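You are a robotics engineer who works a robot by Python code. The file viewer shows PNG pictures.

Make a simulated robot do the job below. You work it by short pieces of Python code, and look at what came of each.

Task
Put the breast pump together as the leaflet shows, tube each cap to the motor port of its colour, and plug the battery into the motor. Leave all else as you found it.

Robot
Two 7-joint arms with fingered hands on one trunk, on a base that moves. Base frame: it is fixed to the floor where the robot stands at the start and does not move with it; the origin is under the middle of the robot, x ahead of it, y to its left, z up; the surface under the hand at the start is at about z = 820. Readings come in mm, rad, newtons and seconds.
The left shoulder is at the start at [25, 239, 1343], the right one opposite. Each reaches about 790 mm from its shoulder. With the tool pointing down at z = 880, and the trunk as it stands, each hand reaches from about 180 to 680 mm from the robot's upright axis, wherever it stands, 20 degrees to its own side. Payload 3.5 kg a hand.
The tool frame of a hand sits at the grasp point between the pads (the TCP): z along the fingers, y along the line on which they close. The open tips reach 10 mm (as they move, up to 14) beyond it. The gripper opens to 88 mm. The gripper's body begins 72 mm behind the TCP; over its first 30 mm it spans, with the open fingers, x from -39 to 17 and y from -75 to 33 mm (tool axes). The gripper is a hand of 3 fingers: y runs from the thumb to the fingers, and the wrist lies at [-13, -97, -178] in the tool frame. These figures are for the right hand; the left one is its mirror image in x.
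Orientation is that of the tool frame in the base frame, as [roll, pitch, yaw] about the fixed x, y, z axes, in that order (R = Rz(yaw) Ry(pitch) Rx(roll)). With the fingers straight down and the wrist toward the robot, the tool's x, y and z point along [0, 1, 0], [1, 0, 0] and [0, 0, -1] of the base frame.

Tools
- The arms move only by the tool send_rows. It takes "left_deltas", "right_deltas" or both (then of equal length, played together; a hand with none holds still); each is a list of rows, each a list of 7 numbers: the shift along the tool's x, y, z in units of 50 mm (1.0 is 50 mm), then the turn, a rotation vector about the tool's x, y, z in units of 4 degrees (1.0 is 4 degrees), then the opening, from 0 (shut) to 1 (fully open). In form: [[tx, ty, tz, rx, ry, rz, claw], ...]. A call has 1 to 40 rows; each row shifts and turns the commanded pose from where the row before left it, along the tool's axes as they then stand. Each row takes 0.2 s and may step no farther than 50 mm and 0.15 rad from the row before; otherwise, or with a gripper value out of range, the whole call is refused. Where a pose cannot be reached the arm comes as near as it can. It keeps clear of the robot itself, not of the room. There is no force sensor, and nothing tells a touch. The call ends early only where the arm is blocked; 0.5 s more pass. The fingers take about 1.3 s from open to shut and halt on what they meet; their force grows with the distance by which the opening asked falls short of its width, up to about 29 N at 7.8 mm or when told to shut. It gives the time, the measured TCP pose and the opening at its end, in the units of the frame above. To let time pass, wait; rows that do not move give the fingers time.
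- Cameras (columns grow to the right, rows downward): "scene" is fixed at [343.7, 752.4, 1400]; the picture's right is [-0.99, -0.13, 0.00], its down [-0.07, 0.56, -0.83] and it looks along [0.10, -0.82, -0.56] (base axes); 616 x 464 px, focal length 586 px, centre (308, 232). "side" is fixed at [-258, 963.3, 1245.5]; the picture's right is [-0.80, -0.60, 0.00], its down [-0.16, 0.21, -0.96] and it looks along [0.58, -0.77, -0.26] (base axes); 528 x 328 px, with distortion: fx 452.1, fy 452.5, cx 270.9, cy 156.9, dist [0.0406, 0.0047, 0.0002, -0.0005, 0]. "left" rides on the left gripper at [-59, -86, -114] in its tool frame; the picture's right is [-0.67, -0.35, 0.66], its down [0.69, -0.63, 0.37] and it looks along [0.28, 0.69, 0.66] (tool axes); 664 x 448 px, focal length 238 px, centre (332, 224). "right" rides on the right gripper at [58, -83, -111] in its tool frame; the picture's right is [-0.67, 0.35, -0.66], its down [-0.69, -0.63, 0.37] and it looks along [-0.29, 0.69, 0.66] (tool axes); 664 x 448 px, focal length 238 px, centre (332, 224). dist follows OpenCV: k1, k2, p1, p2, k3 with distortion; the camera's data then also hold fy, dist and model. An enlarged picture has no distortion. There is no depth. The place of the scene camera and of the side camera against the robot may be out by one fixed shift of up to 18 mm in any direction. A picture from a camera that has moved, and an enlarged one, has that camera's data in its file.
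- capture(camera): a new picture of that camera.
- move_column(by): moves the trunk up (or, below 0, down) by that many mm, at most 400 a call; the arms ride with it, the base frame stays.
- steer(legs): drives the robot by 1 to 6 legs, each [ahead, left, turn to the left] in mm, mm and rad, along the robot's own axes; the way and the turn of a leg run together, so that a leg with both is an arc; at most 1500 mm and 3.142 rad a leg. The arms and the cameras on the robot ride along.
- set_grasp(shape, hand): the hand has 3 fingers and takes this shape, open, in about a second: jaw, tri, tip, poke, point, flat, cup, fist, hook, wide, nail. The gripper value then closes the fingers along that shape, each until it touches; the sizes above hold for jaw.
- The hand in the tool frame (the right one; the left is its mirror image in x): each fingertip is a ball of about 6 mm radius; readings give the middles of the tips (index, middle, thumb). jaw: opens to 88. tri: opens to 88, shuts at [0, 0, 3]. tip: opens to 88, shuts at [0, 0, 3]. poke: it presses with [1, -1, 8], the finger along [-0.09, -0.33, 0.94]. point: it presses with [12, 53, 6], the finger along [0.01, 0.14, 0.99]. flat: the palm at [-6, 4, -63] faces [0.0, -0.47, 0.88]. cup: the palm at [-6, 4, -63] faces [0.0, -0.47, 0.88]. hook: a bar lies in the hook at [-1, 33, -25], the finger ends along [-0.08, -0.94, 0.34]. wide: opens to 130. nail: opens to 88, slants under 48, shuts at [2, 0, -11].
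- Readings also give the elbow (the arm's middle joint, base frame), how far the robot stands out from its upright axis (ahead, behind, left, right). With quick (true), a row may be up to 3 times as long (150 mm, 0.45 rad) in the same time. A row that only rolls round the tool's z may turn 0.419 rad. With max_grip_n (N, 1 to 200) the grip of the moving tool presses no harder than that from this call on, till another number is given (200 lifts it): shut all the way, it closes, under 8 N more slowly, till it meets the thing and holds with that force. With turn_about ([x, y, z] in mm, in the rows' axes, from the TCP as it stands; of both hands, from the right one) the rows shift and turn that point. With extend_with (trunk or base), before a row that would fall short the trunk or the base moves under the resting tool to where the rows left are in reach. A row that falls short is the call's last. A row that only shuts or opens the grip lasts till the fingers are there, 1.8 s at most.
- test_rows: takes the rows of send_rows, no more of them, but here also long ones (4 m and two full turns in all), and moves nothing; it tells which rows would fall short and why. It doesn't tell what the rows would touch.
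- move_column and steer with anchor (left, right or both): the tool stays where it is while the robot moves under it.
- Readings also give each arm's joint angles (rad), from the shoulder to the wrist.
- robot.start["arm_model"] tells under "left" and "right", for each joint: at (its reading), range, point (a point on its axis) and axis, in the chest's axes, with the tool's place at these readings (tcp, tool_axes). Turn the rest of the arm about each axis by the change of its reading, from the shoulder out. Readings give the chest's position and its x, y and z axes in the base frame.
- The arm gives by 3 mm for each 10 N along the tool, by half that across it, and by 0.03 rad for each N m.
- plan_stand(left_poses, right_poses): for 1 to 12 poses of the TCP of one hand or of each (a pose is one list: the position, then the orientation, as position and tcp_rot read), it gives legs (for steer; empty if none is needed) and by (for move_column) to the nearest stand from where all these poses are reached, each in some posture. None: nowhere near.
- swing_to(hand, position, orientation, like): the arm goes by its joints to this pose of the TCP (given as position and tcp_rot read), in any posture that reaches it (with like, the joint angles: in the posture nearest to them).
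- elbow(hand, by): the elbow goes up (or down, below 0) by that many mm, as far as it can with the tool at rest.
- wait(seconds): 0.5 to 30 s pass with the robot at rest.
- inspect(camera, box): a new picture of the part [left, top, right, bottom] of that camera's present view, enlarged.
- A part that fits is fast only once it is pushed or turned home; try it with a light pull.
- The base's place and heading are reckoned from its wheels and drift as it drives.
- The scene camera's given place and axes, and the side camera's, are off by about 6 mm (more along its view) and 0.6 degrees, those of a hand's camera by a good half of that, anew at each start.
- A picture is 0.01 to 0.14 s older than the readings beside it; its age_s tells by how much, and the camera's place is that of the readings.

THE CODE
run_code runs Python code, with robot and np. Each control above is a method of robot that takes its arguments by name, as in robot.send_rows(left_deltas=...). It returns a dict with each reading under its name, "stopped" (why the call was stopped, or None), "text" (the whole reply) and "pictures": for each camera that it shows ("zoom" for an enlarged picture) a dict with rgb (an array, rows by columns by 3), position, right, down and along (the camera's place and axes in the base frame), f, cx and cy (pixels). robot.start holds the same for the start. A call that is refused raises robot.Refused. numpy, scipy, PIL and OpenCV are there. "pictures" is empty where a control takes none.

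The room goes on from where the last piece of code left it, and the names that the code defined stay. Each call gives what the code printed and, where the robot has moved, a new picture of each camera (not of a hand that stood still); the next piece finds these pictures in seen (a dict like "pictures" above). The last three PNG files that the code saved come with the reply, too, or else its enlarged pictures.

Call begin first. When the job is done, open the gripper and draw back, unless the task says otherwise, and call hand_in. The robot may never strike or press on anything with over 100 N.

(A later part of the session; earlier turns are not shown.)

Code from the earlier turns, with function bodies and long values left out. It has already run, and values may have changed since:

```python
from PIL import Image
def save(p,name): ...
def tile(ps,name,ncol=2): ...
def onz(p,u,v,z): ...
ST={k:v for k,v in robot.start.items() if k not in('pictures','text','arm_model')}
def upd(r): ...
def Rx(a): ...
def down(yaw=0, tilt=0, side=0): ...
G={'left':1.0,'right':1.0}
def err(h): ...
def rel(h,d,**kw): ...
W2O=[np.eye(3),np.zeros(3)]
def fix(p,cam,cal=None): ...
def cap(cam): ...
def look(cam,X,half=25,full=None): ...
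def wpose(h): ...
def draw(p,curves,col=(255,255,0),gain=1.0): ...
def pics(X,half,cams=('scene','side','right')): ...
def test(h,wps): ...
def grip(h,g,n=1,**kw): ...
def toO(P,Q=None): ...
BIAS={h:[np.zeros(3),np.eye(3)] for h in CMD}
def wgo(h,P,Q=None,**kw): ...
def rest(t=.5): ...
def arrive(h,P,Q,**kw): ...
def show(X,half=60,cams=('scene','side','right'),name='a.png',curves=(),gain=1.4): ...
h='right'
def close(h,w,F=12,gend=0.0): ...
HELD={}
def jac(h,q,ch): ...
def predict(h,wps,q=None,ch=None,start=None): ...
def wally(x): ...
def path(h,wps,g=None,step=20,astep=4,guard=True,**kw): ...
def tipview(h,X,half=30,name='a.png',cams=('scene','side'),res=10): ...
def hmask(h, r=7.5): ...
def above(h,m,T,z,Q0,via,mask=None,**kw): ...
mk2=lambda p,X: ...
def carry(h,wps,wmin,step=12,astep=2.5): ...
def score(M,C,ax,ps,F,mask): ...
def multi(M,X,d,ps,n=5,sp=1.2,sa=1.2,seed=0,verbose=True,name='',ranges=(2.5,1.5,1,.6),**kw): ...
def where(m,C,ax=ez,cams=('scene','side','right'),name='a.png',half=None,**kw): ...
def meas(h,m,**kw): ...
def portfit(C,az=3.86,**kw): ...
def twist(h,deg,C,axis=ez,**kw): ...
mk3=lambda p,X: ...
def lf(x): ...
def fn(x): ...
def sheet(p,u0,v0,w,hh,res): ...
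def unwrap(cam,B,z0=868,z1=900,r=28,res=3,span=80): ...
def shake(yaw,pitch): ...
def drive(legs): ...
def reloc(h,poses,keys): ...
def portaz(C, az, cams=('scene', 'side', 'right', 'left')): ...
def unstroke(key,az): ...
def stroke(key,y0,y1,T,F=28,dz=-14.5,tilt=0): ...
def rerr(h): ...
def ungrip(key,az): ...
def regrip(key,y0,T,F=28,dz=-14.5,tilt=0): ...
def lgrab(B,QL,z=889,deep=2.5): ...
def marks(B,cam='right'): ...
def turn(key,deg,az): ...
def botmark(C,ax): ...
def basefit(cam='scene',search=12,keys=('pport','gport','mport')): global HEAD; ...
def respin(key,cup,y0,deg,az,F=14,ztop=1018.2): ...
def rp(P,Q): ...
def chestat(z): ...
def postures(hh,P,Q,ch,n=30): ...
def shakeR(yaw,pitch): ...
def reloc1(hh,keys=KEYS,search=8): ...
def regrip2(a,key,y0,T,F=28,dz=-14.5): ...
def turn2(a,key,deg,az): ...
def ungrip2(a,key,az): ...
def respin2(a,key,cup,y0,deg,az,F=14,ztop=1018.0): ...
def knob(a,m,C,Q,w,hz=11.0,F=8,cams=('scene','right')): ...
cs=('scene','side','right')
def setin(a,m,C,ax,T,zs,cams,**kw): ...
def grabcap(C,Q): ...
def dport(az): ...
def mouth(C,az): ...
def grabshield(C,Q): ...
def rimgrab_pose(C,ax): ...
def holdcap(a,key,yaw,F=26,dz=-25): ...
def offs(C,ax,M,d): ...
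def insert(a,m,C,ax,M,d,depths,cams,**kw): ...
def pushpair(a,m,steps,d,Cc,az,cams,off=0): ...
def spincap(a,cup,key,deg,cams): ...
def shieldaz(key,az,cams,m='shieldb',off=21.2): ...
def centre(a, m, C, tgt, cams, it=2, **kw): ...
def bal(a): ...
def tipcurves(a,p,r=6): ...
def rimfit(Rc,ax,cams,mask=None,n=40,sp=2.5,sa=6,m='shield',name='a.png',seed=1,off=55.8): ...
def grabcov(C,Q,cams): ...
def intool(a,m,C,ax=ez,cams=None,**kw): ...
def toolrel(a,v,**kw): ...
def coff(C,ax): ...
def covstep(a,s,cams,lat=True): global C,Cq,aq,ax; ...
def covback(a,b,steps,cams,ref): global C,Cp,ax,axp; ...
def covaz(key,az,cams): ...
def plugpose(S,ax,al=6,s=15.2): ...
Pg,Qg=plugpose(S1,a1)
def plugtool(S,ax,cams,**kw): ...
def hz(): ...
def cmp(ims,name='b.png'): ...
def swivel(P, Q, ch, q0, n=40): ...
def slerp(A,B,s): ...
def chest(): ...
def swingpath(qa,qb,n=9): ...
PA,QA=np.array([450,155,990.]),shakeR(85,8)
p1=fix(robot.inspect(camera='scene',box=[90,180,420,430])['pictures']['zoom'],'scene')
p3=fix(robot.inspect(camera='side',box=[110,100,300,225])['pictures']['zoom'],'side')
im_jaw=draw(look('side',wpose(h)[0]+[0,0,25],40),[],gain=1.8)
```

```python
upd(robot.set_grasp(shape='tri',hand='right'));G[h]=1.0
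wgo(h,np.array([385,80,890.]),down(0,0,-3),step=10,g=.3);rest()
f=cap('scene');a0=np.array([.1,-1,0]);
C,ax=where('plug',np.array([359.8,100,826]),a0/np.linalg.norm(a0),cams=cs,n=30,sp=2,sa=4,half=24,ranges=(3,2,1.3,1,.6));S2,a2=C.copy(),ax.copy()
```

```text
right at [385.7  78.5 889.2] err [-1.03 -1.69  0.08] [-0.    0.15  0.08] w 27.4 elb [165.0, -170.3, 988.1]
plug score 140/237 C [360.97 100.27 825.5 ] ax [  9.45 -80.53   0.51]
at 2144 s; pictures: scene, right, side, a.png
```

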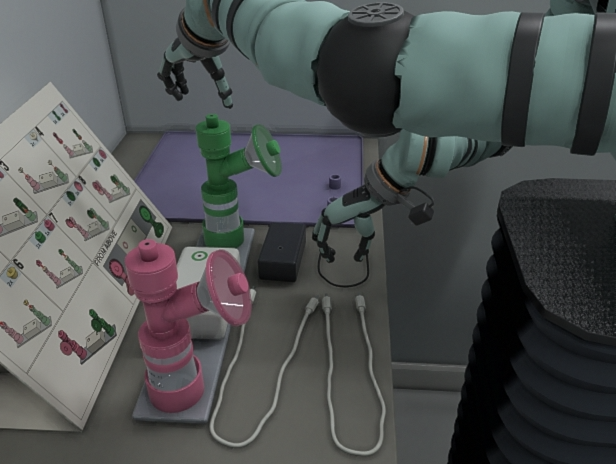

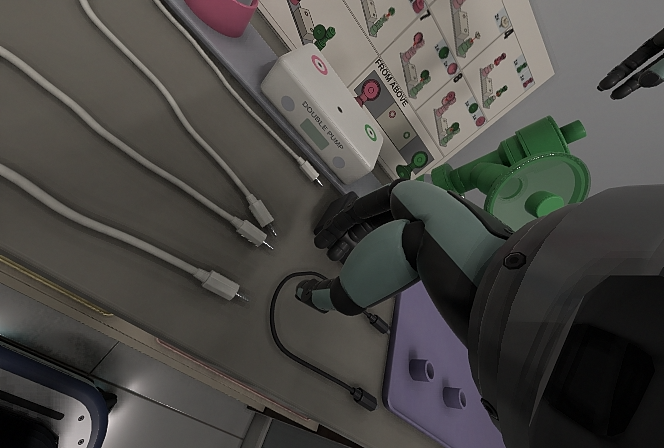

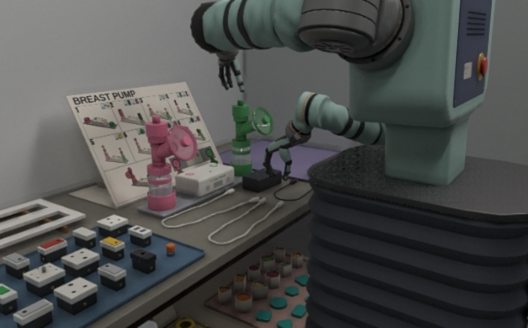

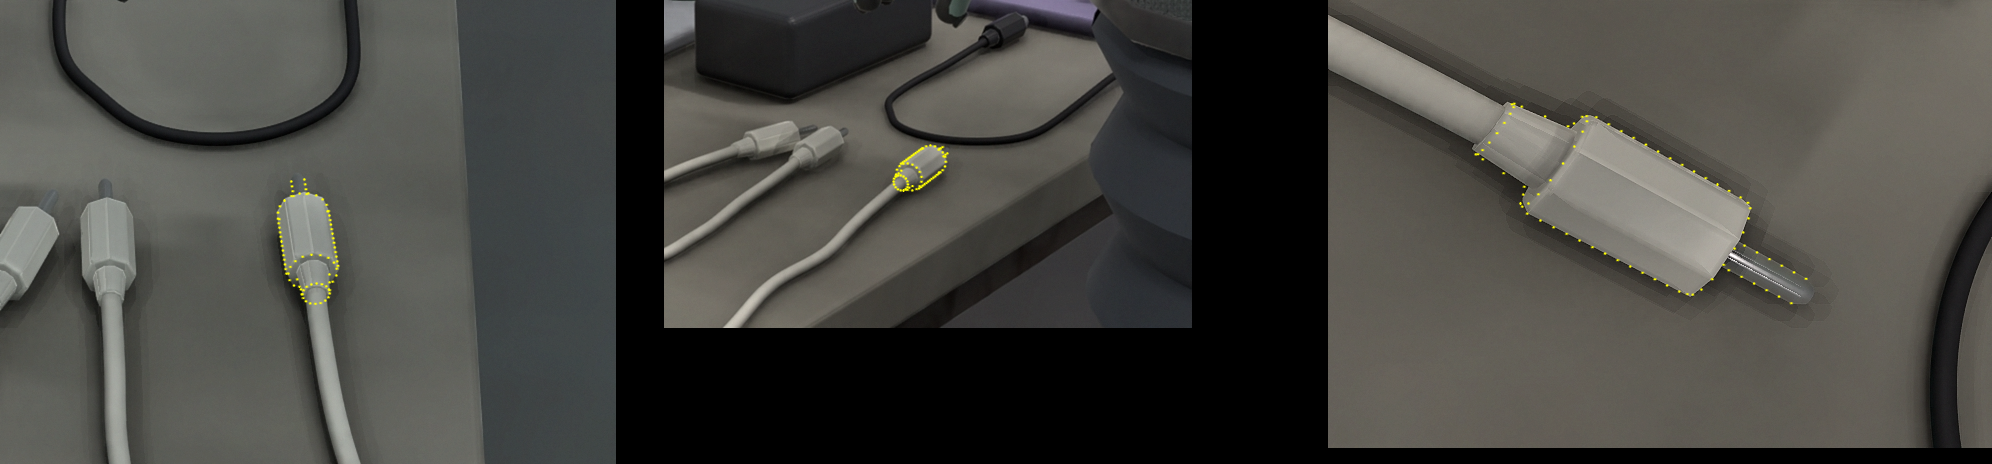

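```python
def plugpose(S,ax,al=4,s=11.0,tl=2):
    yaw=np.degrees(np.arctan2(ax[0],-ax[1]));Q=down(yaw,0,-al);Q=Q@Rx(tl) if (Q@Rx(tl))[2,1]>0 else Q@Rx(-tl)
    a=np.r_[ax[:2],0];P=S-s*a-Q@np.array([0,.3,3.0]);return P,Q
def rayfix(C,zt):
    # slide a wrist-camera estimate along its line of sight to tool height zt
    p,R=wpose(h);t=R.T@(C-p);c=np.array([58,-83,-111.]);return t+(t-c)*(zt-t[2])/(t[2]-c[2])
def plugdown(S,a,m='plug',s=11.0,al=4,zt=828.8,g=.27):
    Pg,Qg=plugpose(S,a,al,s);Pg[2]=zt
    arrive(h,Pg+[0,0,13],Qg,step=8,g=g)
    C2,_=where(m,S,a,cams=('right',),mask=hmask(h),half=24,n=16,sp=1.2,tilt=False,ranges=(2,1.3,1,.6),name='b.png');p,R=wpose(h)
    t=R.T@(C2-p);tz=(R.T@(S-p))[2];t2=rayfix(C2,(t[2]+tz)/2);want=Qg.T@(S-Pg-[0,0,13]);print(' hover: cam',t,'fixed',R.T@(S-p),'use',t2,'want',want)
    e=t2-want;e[2]=0;rel(h,W2O[0].T@(R@np.clip(e,-3,3)*[1,1,0]+[0,0,-13]),step=3,quiet=True);rest()
    C2,_=where(m,S,a,cams=('right',),mask=hmask(h),half=24,n=16,sp=1.2,tilt=False,ranges=(2,1.3,1,.6),name='b.png');p,R=wpose(h)
    print(' down: cam',R.T@(C2-p),'at z 4',rayfix(C2,4.0),'fixed',R.T@(S-p),'want',Qg.T@(S-Pg),'lag',err(h)[0]-BIAS[h][0])
    ps=pics(p,26,('scene','side'));tile([draw(q,tipcurves(h,q),gain=2) for q in ps if q is not None],'c.png',2);return Qg,C2
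Qg,C2=plugdown(S2,a2);print(Qg.round(3))
```

```text
right arrived [359.34 111.85 841.6 ] off [ 0.61  0.59 -0.2 ] [-0.08 -0.28  0.08] elb [168.5, -179.1, 988.7]
plug score 33/49 C [359.21  99.77 826.8 ] ax [  9.45 -80.53   0.51]
 hover: cam [-10.8   -2.74  15.52] fixed [-10.5   -0.98  16.88] use [-11.16  -2.31  16.2 ] want [-10.04  -0.19  17.05]
plug score 41/58 C [357.85 100.4  827.91] ax [  9.45 -80.53   0.51]
 down: cam [-6.77 -0.63  4.37] at z 4 [-6.57 -0.89  4.  ] fixed [-7.25  2.34  6.92] want [-10.95   0.26   4.09] lag [ 0.01 -2.65  3.1 ]
[[-0.16  0.98  0.05]
 [ 0.98  0.17 -0.06]
 [-0.07  0.04 -1.  ]]
at 2149 s; pictures: scene, right, side, b.png, c.png
```

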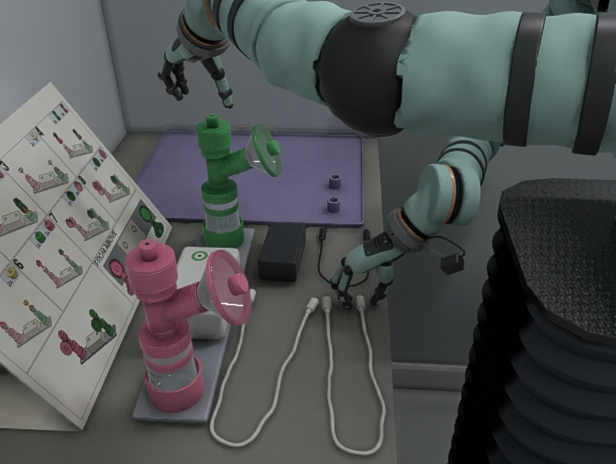

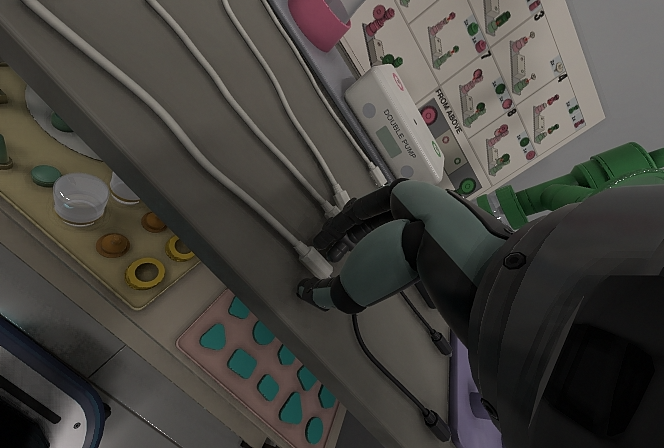

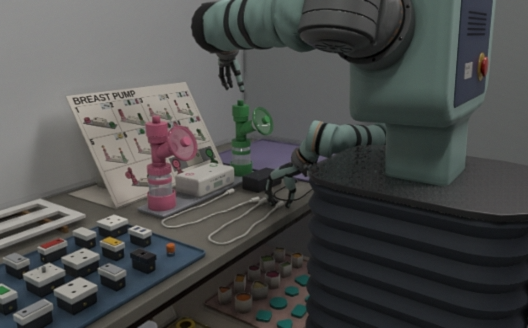

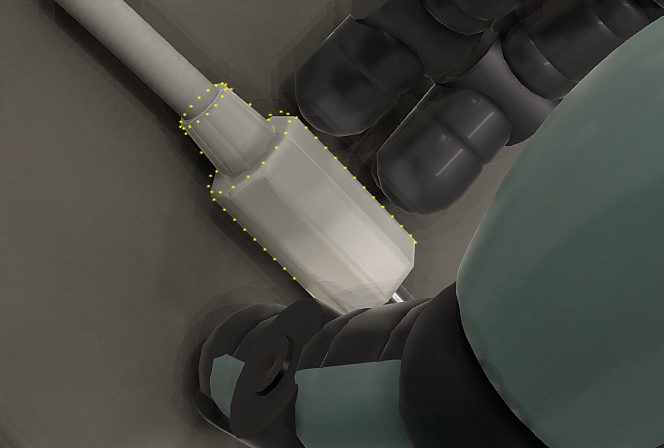

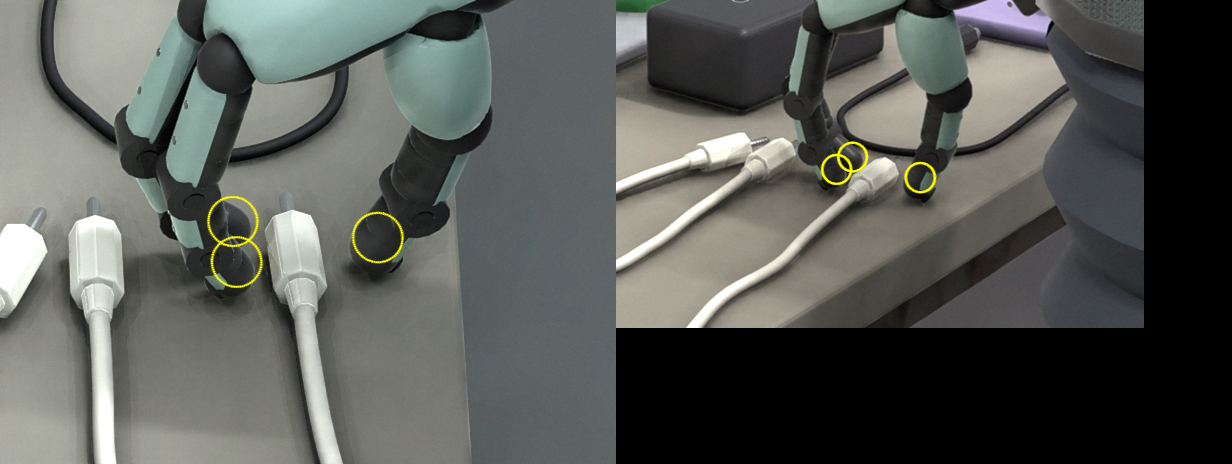

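```python
def plugcheck(S,a,m='plug',zt=6.8):
    C2,_=where(m,S,a,cams=('right',),mask=hmask(h),half=24,n=16,sp=1.2,tilt=False,ranges=(2,1.3,1,.6),name='b.png');p,R=wpose(h)
    t=rayfix(C2,zt);fx=R.T@(S-p);print(' cam',t,'fixed',fx,'lag',err(h)[0]-BIAS[h][0])
    ps=pics(p,26,('scene','side'));tile([draw(q,tipcurves(h,q),gain=2) for q in ps if q is not None],'c.png',2);return t,fx
rel(h,[0,0,2.4],step=2,quiet=True);rest()
t,fx=plugcheck(S2,a2)
e=(t*.65+fx*.35)-[-10.8,.5,0];e[2]=0
if np.abs(e).max()>.7:
    toolrel(h,e,step=2);t,fx=plugcheck(S2,a2)
```

```text
plug score 41/58 C [357.93 100.09 828.36] ax [  9.45 -80.53   0.51]
 cam [-9.16  1.61  6.8 ] fixed [-7.57  2.35  6.77] lag [-0.09 -2.35  0.5 ]
plug score 39/56 C [358.62 100.42 827.29] ax [  9.45 -80.53   0.51]
 cam [-10.56   1.41   6.8 ] fixed [-10.01   2.43   7.05] lag [-1.58 -2.34  0.71]
at 2151 s; pictures: scene, side, b.png, c.png
```

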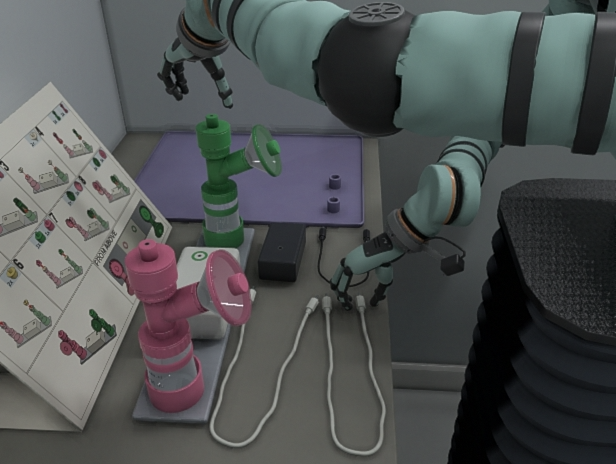

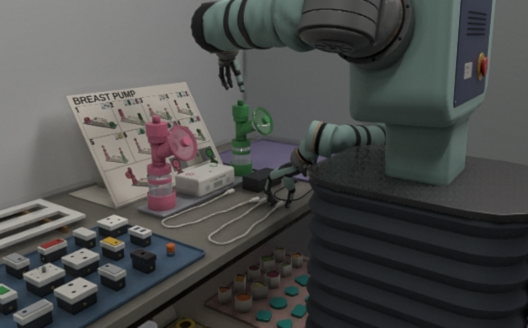

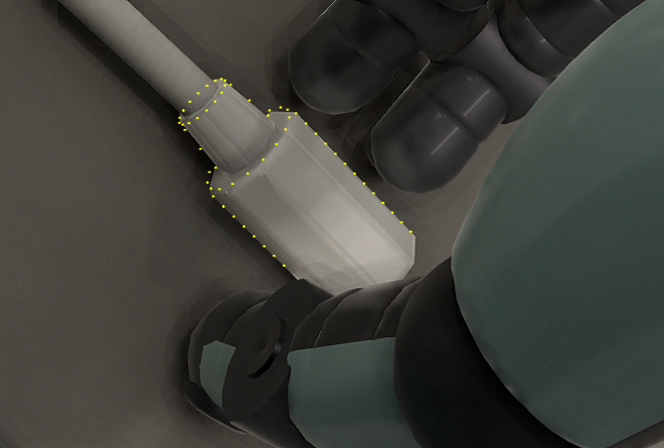

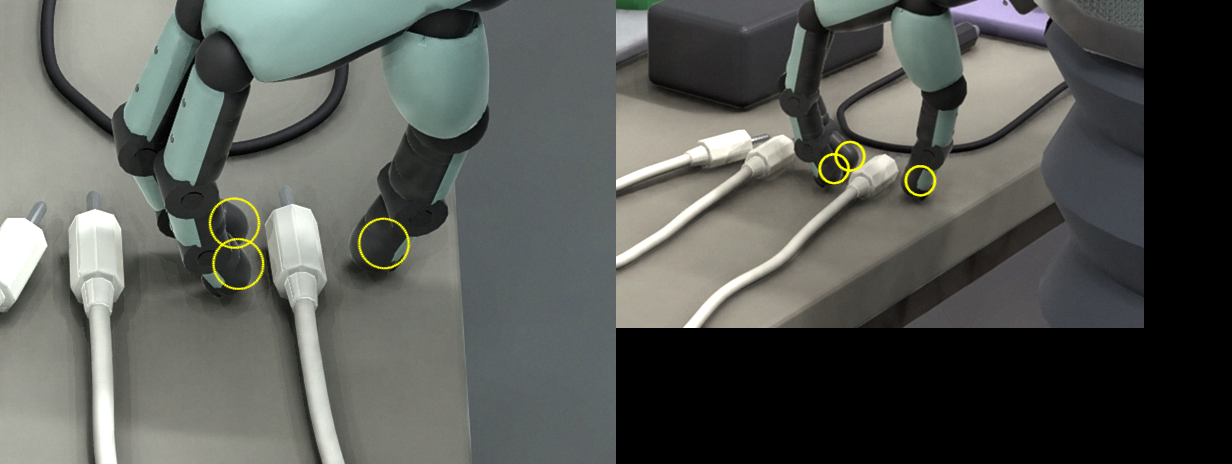

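```python
close(h,13,12);rest();z0=hz()
rel(h,[0,0,12],step=3,quiet=True);rest();z1=hz()
grip(h,0,1,max_grip_n=20);rest(3);z2=hz();cmp([z0,z1,z2]);print(ST['right_fingertips'])
show(wpose(h)[0],24,cams=('scene','side'),name='a.png',gain=1.8)
```

```text
right closed 11.0 [[6.6, 10.6, 2.8], [-8.3, 10.7, 2.9], [-0.1, -8.8, 2.4]]
right width 9.7 [[6.5, 10.8, 3.0], [-6.3, 10.7, 2.5], [-0.1, -8.8, 2.4]]
[[5.9, 10.7, 2.7], [-8.4, 11.3, 3.3], [0.4, -7.6, 2.3]]
at 2160 s; pictures: scene, right, side, b.png, a.png
```

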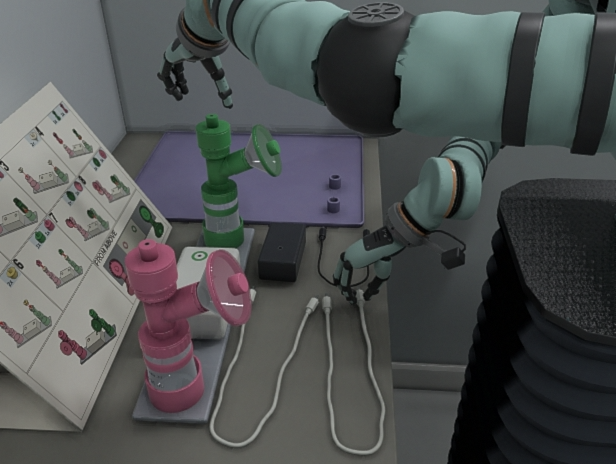

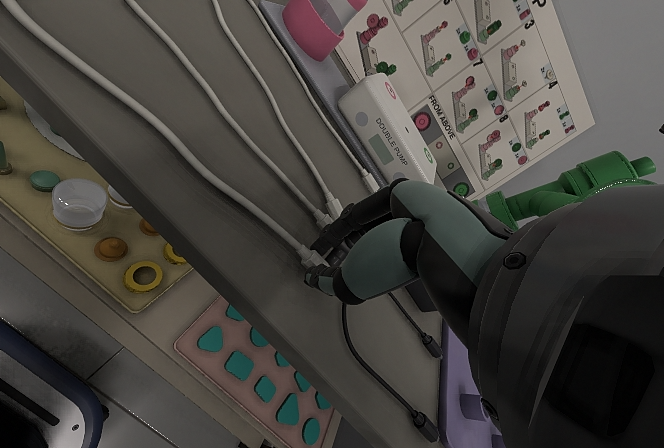

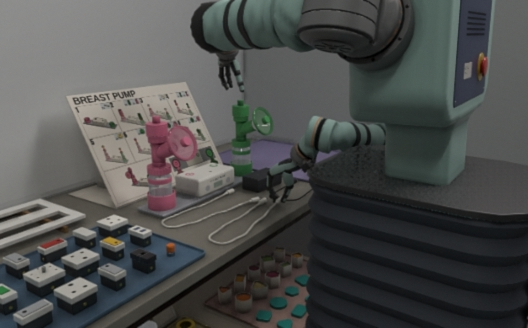

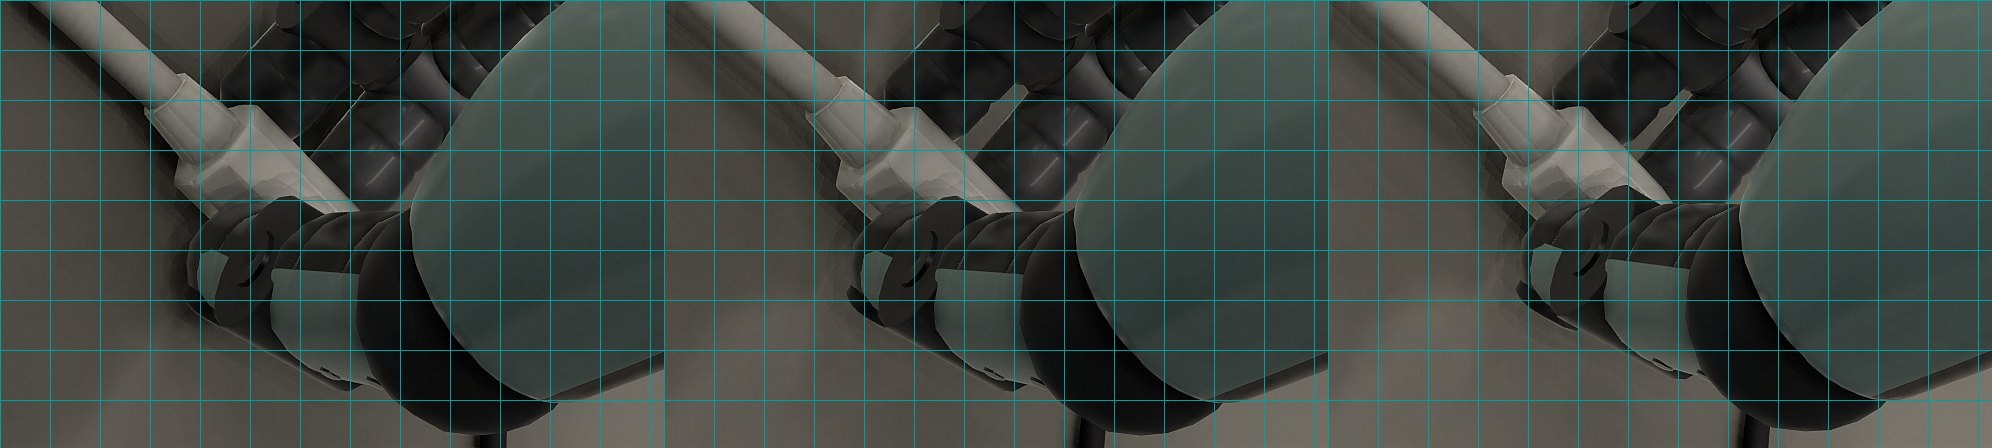

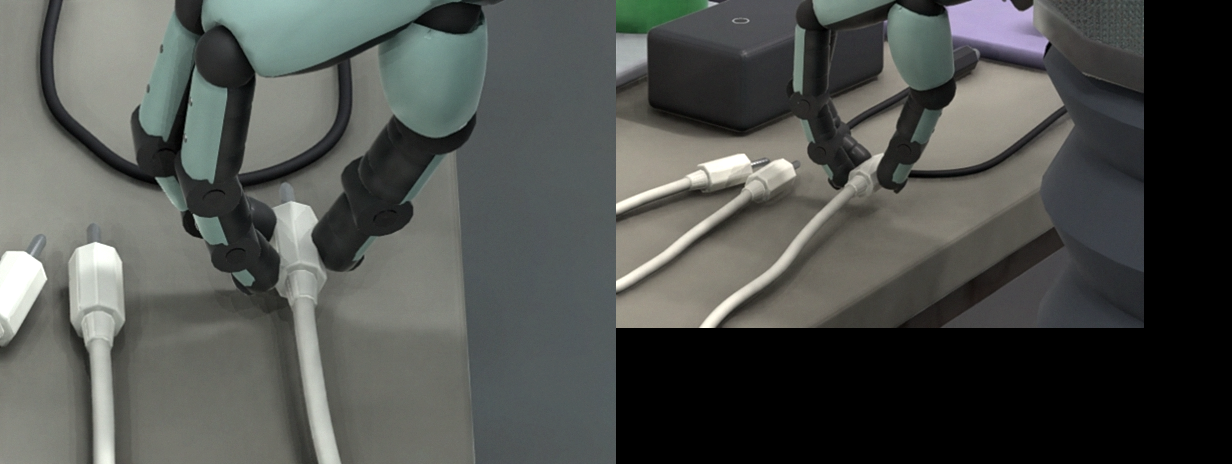

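```python
HELD[h]=(np.array([-10.8,.8,6.8]),np.array([-.997,0,.07]))
PA,QA=np.array([440,145,960.]),shakeR(82,8)
wr=[(np.array([385,120,895.]),Qg),(np.array([420,135,940.]),slerp(Qg,QA,.4)),(PA,QA)]
t=test(h,[toO(P,Q) for P,Q in wr]);print(t)
o=predict(h,[toO(P,Q) for P,Q in wr])
for q,e,w in o[-9::4]: print(q.round(2),e.round(),w.round())
if t.startswith('every'):
    carry(h,wr[:2],6,step=10,astep=3);rest();z1=hz()
    if abs(bal(h))<4: carry(h,wr[2:],6,step=10,astep=3);rest()
    z3=hz();cmp([z2,z1,z3]);print(ST['right_joint angles'],ST['right_fingertips'])
    show(wpose(h)[0]-[0,0,8],28,cams=('scene','side'),name='a.png',gain=1.5)
```

```text
every row is in reach
[ 0.18  0.58 -0.64  2.07  0.54 -0.74  1.56] [ 129. -222.  998.] [ 320.   -9. 1032.]
[ 0.13  0.56 -0.62  1.99  0.53 -0.46  1.52] [ 114. -218.  992.] [ 320.  -18. 1003.]
[ 0.11  0.53 -0.63  1.9   0.54 -0.18  1.49] [ 106. -210.  986.] [320. -18. 972.]
right at [384.4 117.8 893.3] err [-1.27 -1.71 -0.72] [-0.07 -0.15  0.07] w 8.0 elb [184.8, -158.8, 989.7]
right at [419.6 132.6 938.8] err [-1.05 -1.95 -0.22] [-0.06 -0.   -0.11] w 6.8 elb [176.1, -210.9, 1009.6]
right at [439.9 142.8 959.6] err [-0.74 -1.77  0.58] [ 0.11  0.12 -0.06] w 0.0 elb [105.6, -209.4, 986.4]
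Traceback (most recent call last):
  File "code270", line 9, in <module>
    if abs(bal(h))<4: carry(h,wr[2:],6,step=10,astep=3);rest()
                      ~~~~~^^^^^^^^^^^^^^^^^^^^^^^^^^^^
  File "code59", line 5, in carry
    if ST[h+'_width']<wmin: raise Exception('grip slipping')
                            ^^^^^^^^^^^^^^^^^^^^^^^^^^^^^^^^
Exception: grip slipping
at 2169 s; pictures: scene, right, side, 7921_zoom.png
```

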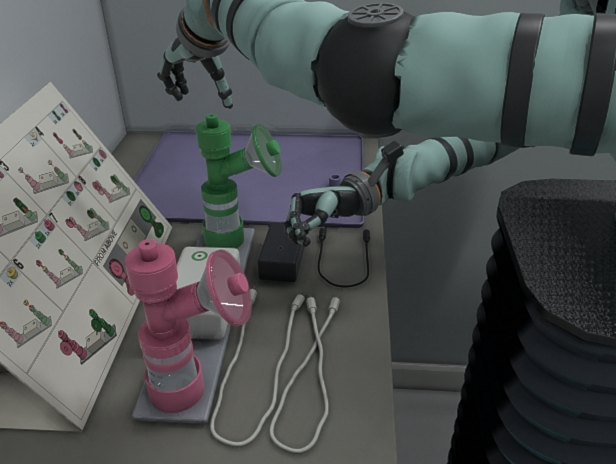

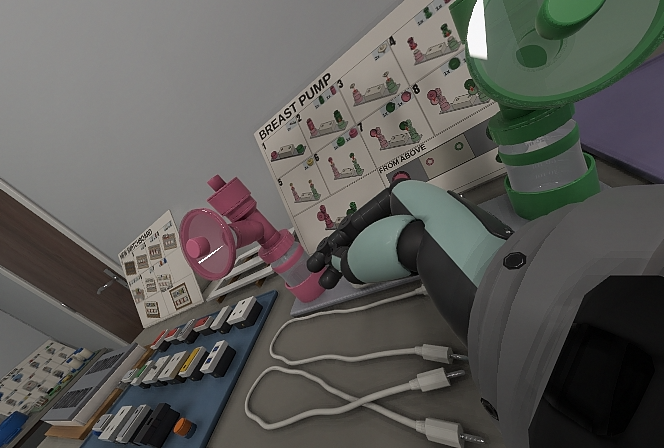

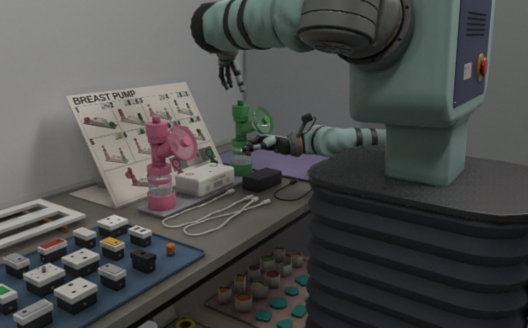

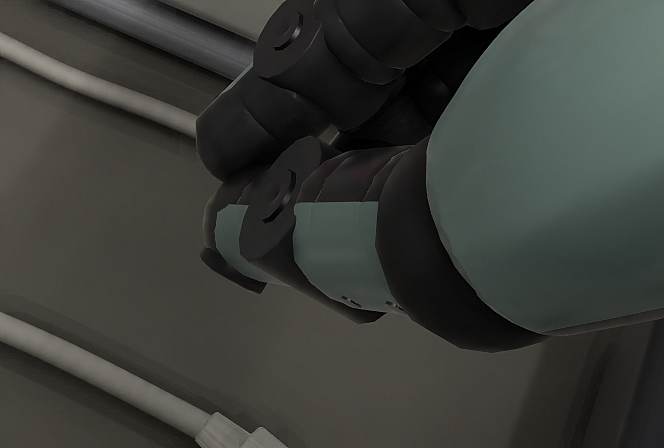

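```python
wgo(h,np.array([430,110,935.]),down(4,0,0),step=10,astep=3.5,g=.3);rest()
upd(robot.set_grasp(shape='nail',hand='right'));G[h]=1.0
ims=[]
for g in(.45,.27,.15,0.0):
    grip(h,g,2,max_grip_n=10)
    P=wpose(h)[0];ims+=[draw(look('scene',P+[0,0,15],30),[P[None]],gain=2),draw(look('side',P+[0,0,15],30),[P[None]],gain=2),np.clip(np.array(hz())*2.0,0,255).astype(np.uint8)]
tile(ims[:6],'a.png',3);tile(ims[6:],'b.png',3)
```

```text
right at [429.4 106.9 934. ] err [-1.28 -2.66 -0.02] [ 0.13  0.11 -0.05] w 11.4 elb [236.7, -168.9, 1025.8]
right width 40.0 [[0.9, 25.3, -11.0], [-8.2, -2.9, -38.8], [0.1, -26.8, -10.7]]
right width 24.7 [[2.2, 17.8, -10.6], [-8.2, -2.9, -38.8], [2.4, -19.4, -11.7]]
right width 13.3 [[1.5, 12.8, -10.3], [-7.9, -2.6, -40.6], [1.9, -13.2, -11.7]]
right width 0.0 [[6.2, 2.5, -10.0], [-7.6, -3.4, -42.2], [2.2, -5.8, -11.8]]
at 2182 s; pictures: scene, right, side, a.png, b.png
```

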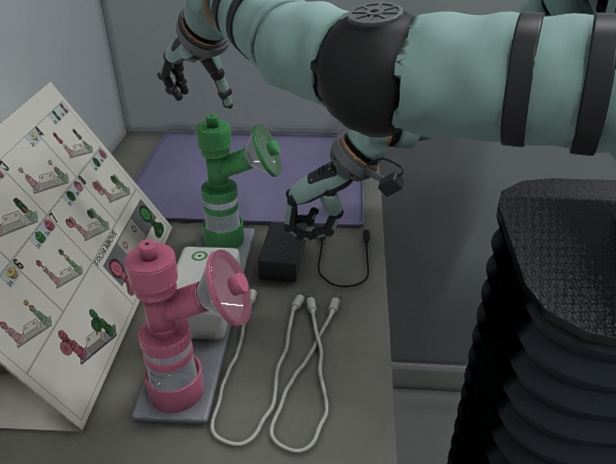

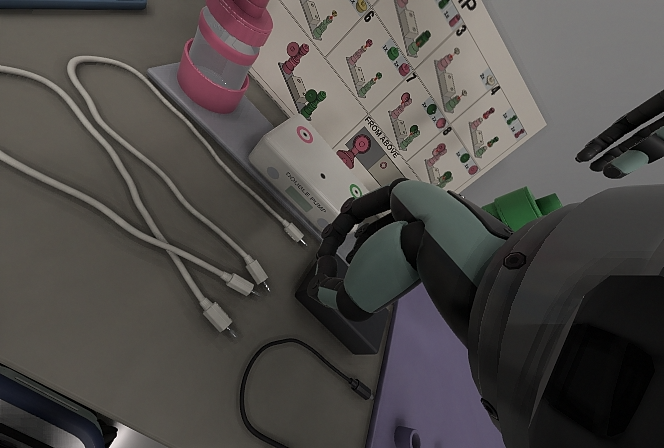

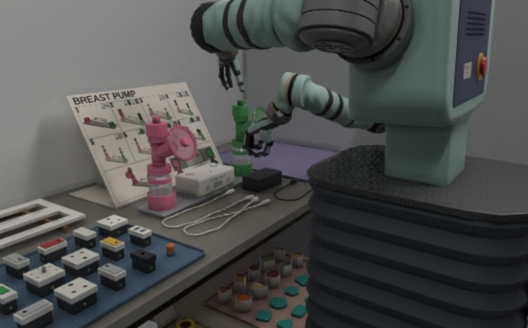

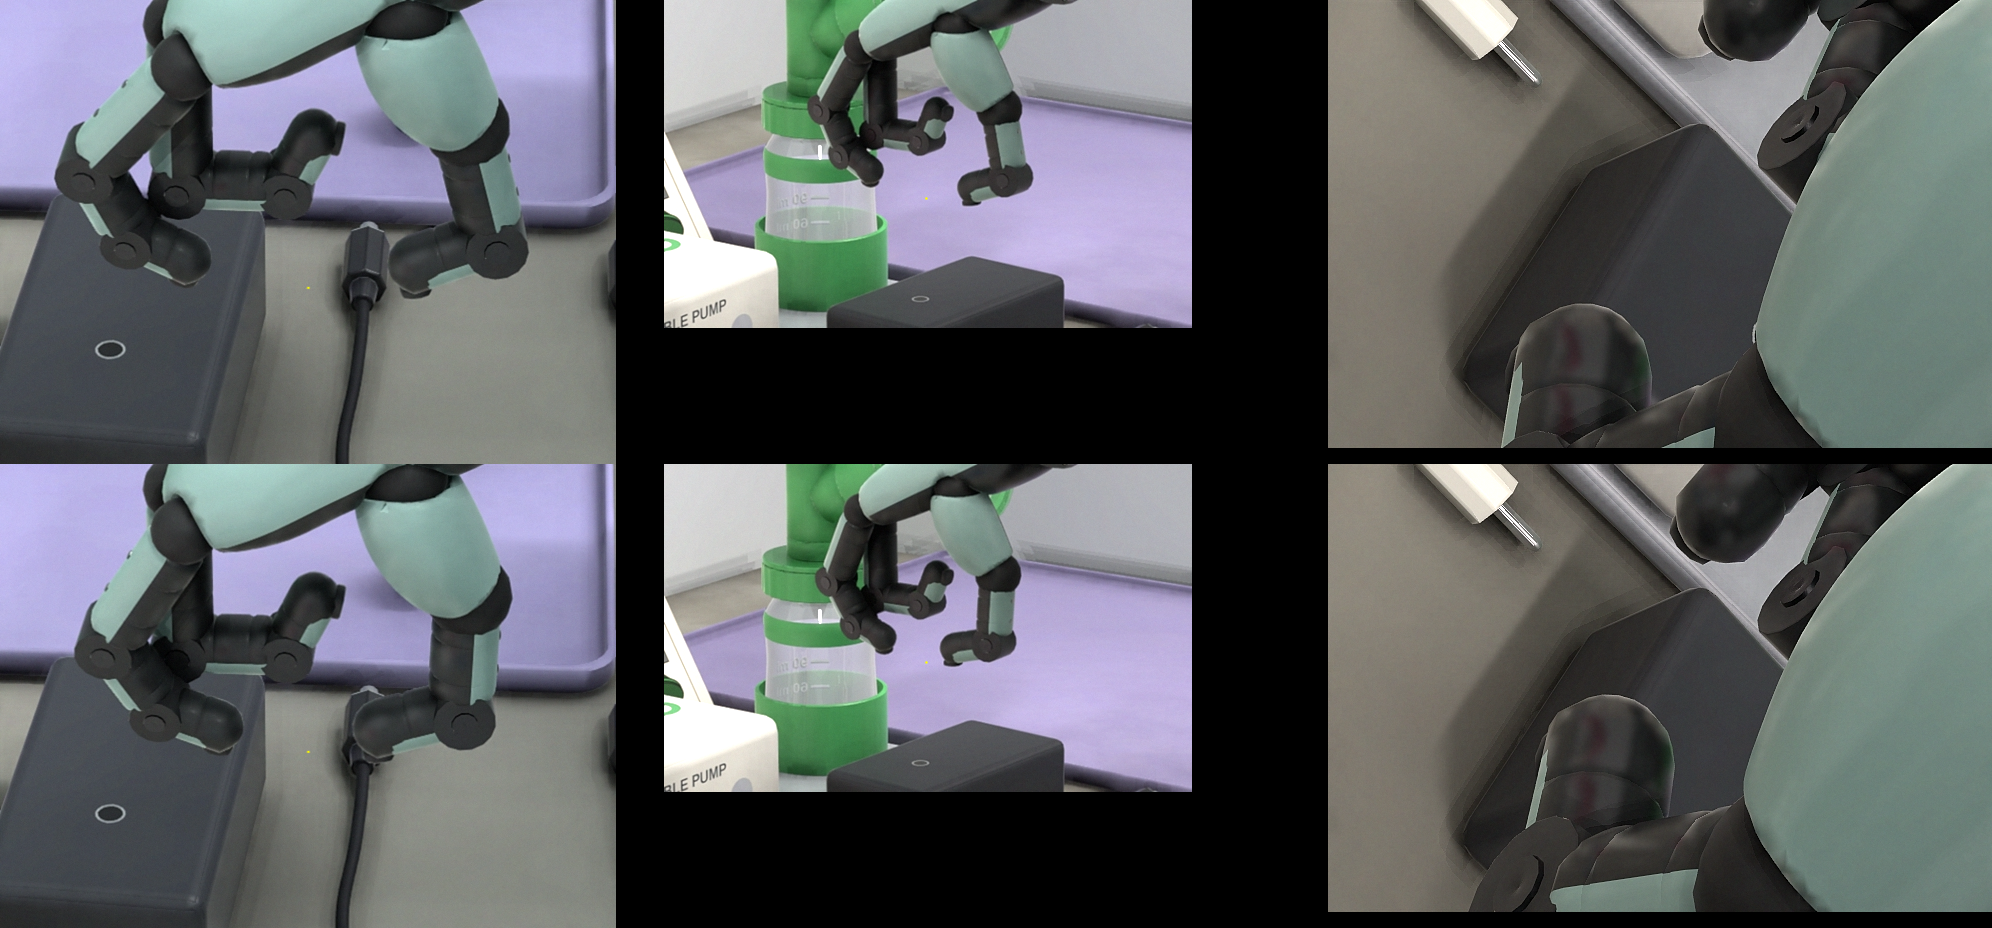

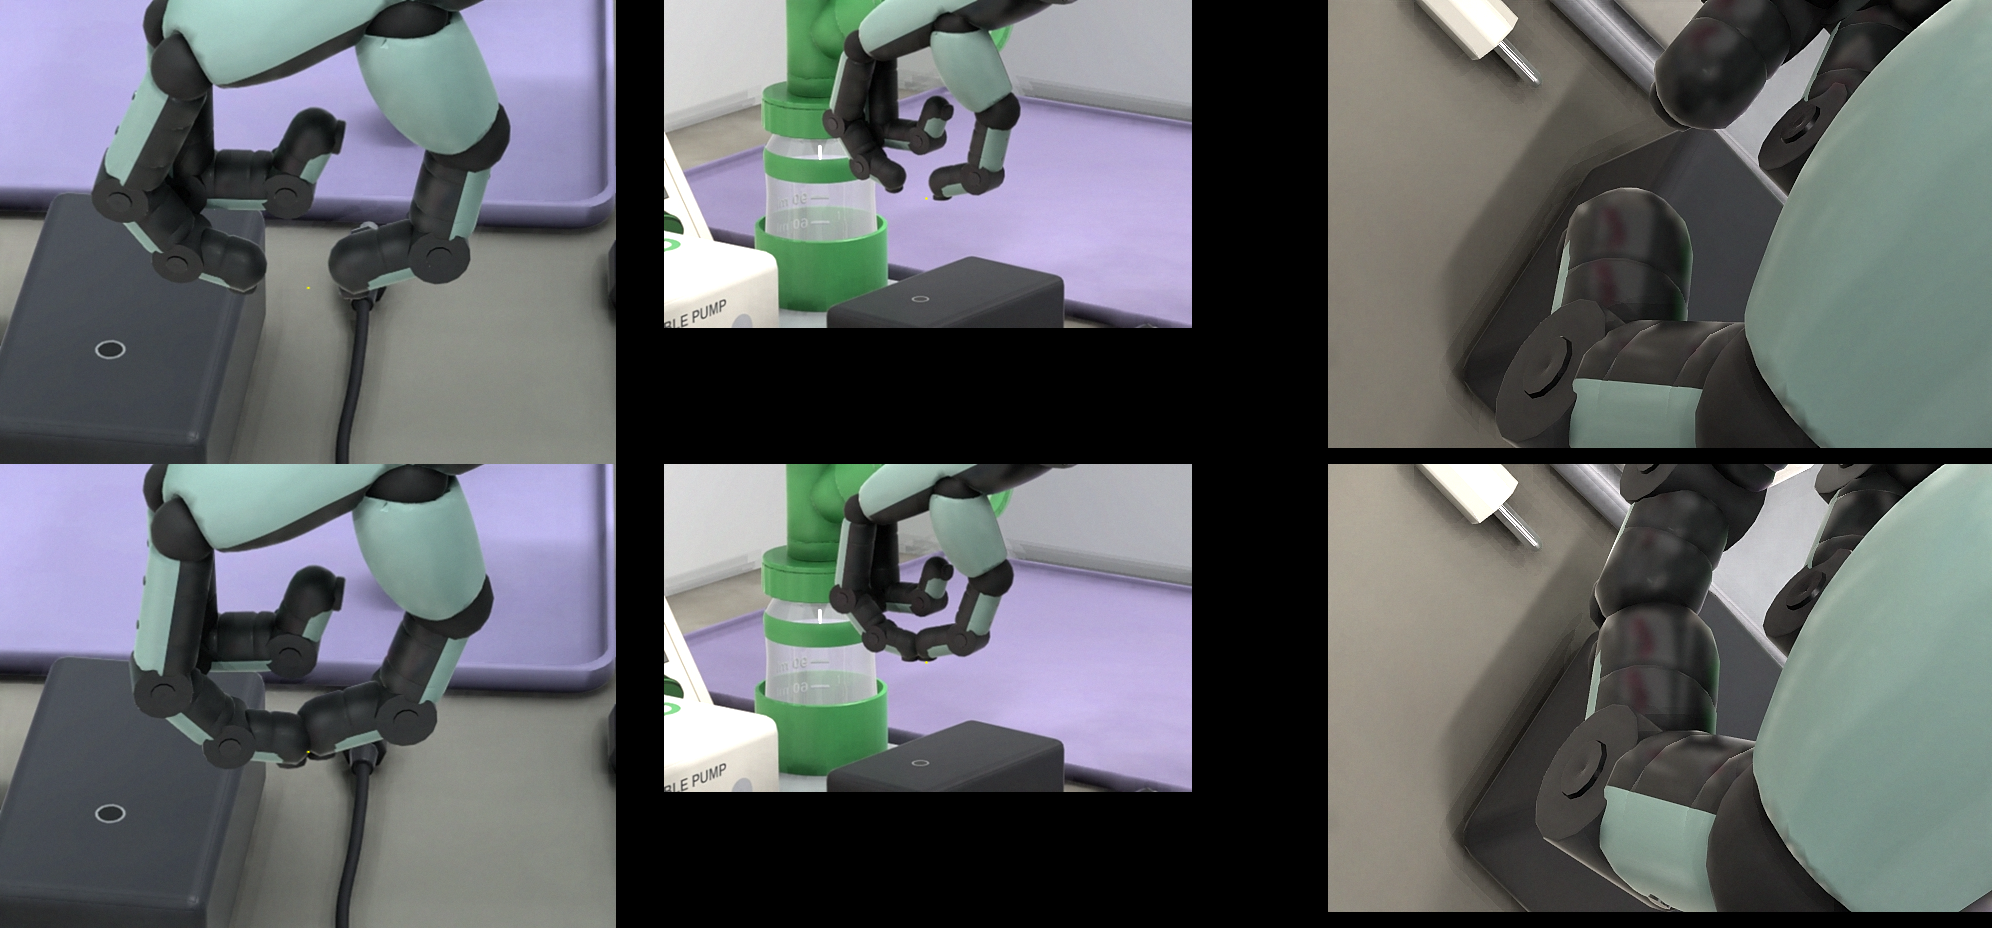

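```python
f=cap('scene');PL={}
def findplug(S0,heading,m='plug',cams=cs,**kw):
    a0=np.array([np.sin(np.radians(heading)),-np.cos(np.radians(heading)),0])
    C,ax=where(m,np.array(S0,float),a0,cams=cams,half=24,**{**dict(n=30,sp=2,sa=5,ranges=(3,2,1.3,1,.6)),**kw});return C,ax
ims=[]
for k,uv,hd in(('A',(336,298),-18),('B',(309,298),18),('C',(300,296),-14),('D',(254,290),-5)):
    S0=onz(f,*uv,826);print(k,S0);PL[k]=findplug(S0,hd,name='x.png');ims.append(np.array(Image.open('x.png'))[...,:3])
tile(ims[:2],'a.png',1);tile(ims[2:],'b.png',1)
```

```text
A [395.58 103.54 826.  ]
plug score 158/237 C [395.55 108.93 825.28] ax [ -6.61 -83.39  -0.17]
B [435.02 108.4  826.  ]
plug score 120/239 C [431.94 113.39 825.35] ax [ 13.74 -75.89  -3.13]
C [448.82 105.57 826.  ]
plug score 129/239 C [447.71 108.61 825.14] ax [-13.34 -76.66  -0.03]
D [519.25 100.4  826.  ]
plug score 121/236 C [520.07 105.5  825.52] ax [  0.14 -89.86   0.02]
at 2182 s; pictures: x.png, a.png, b.png
```

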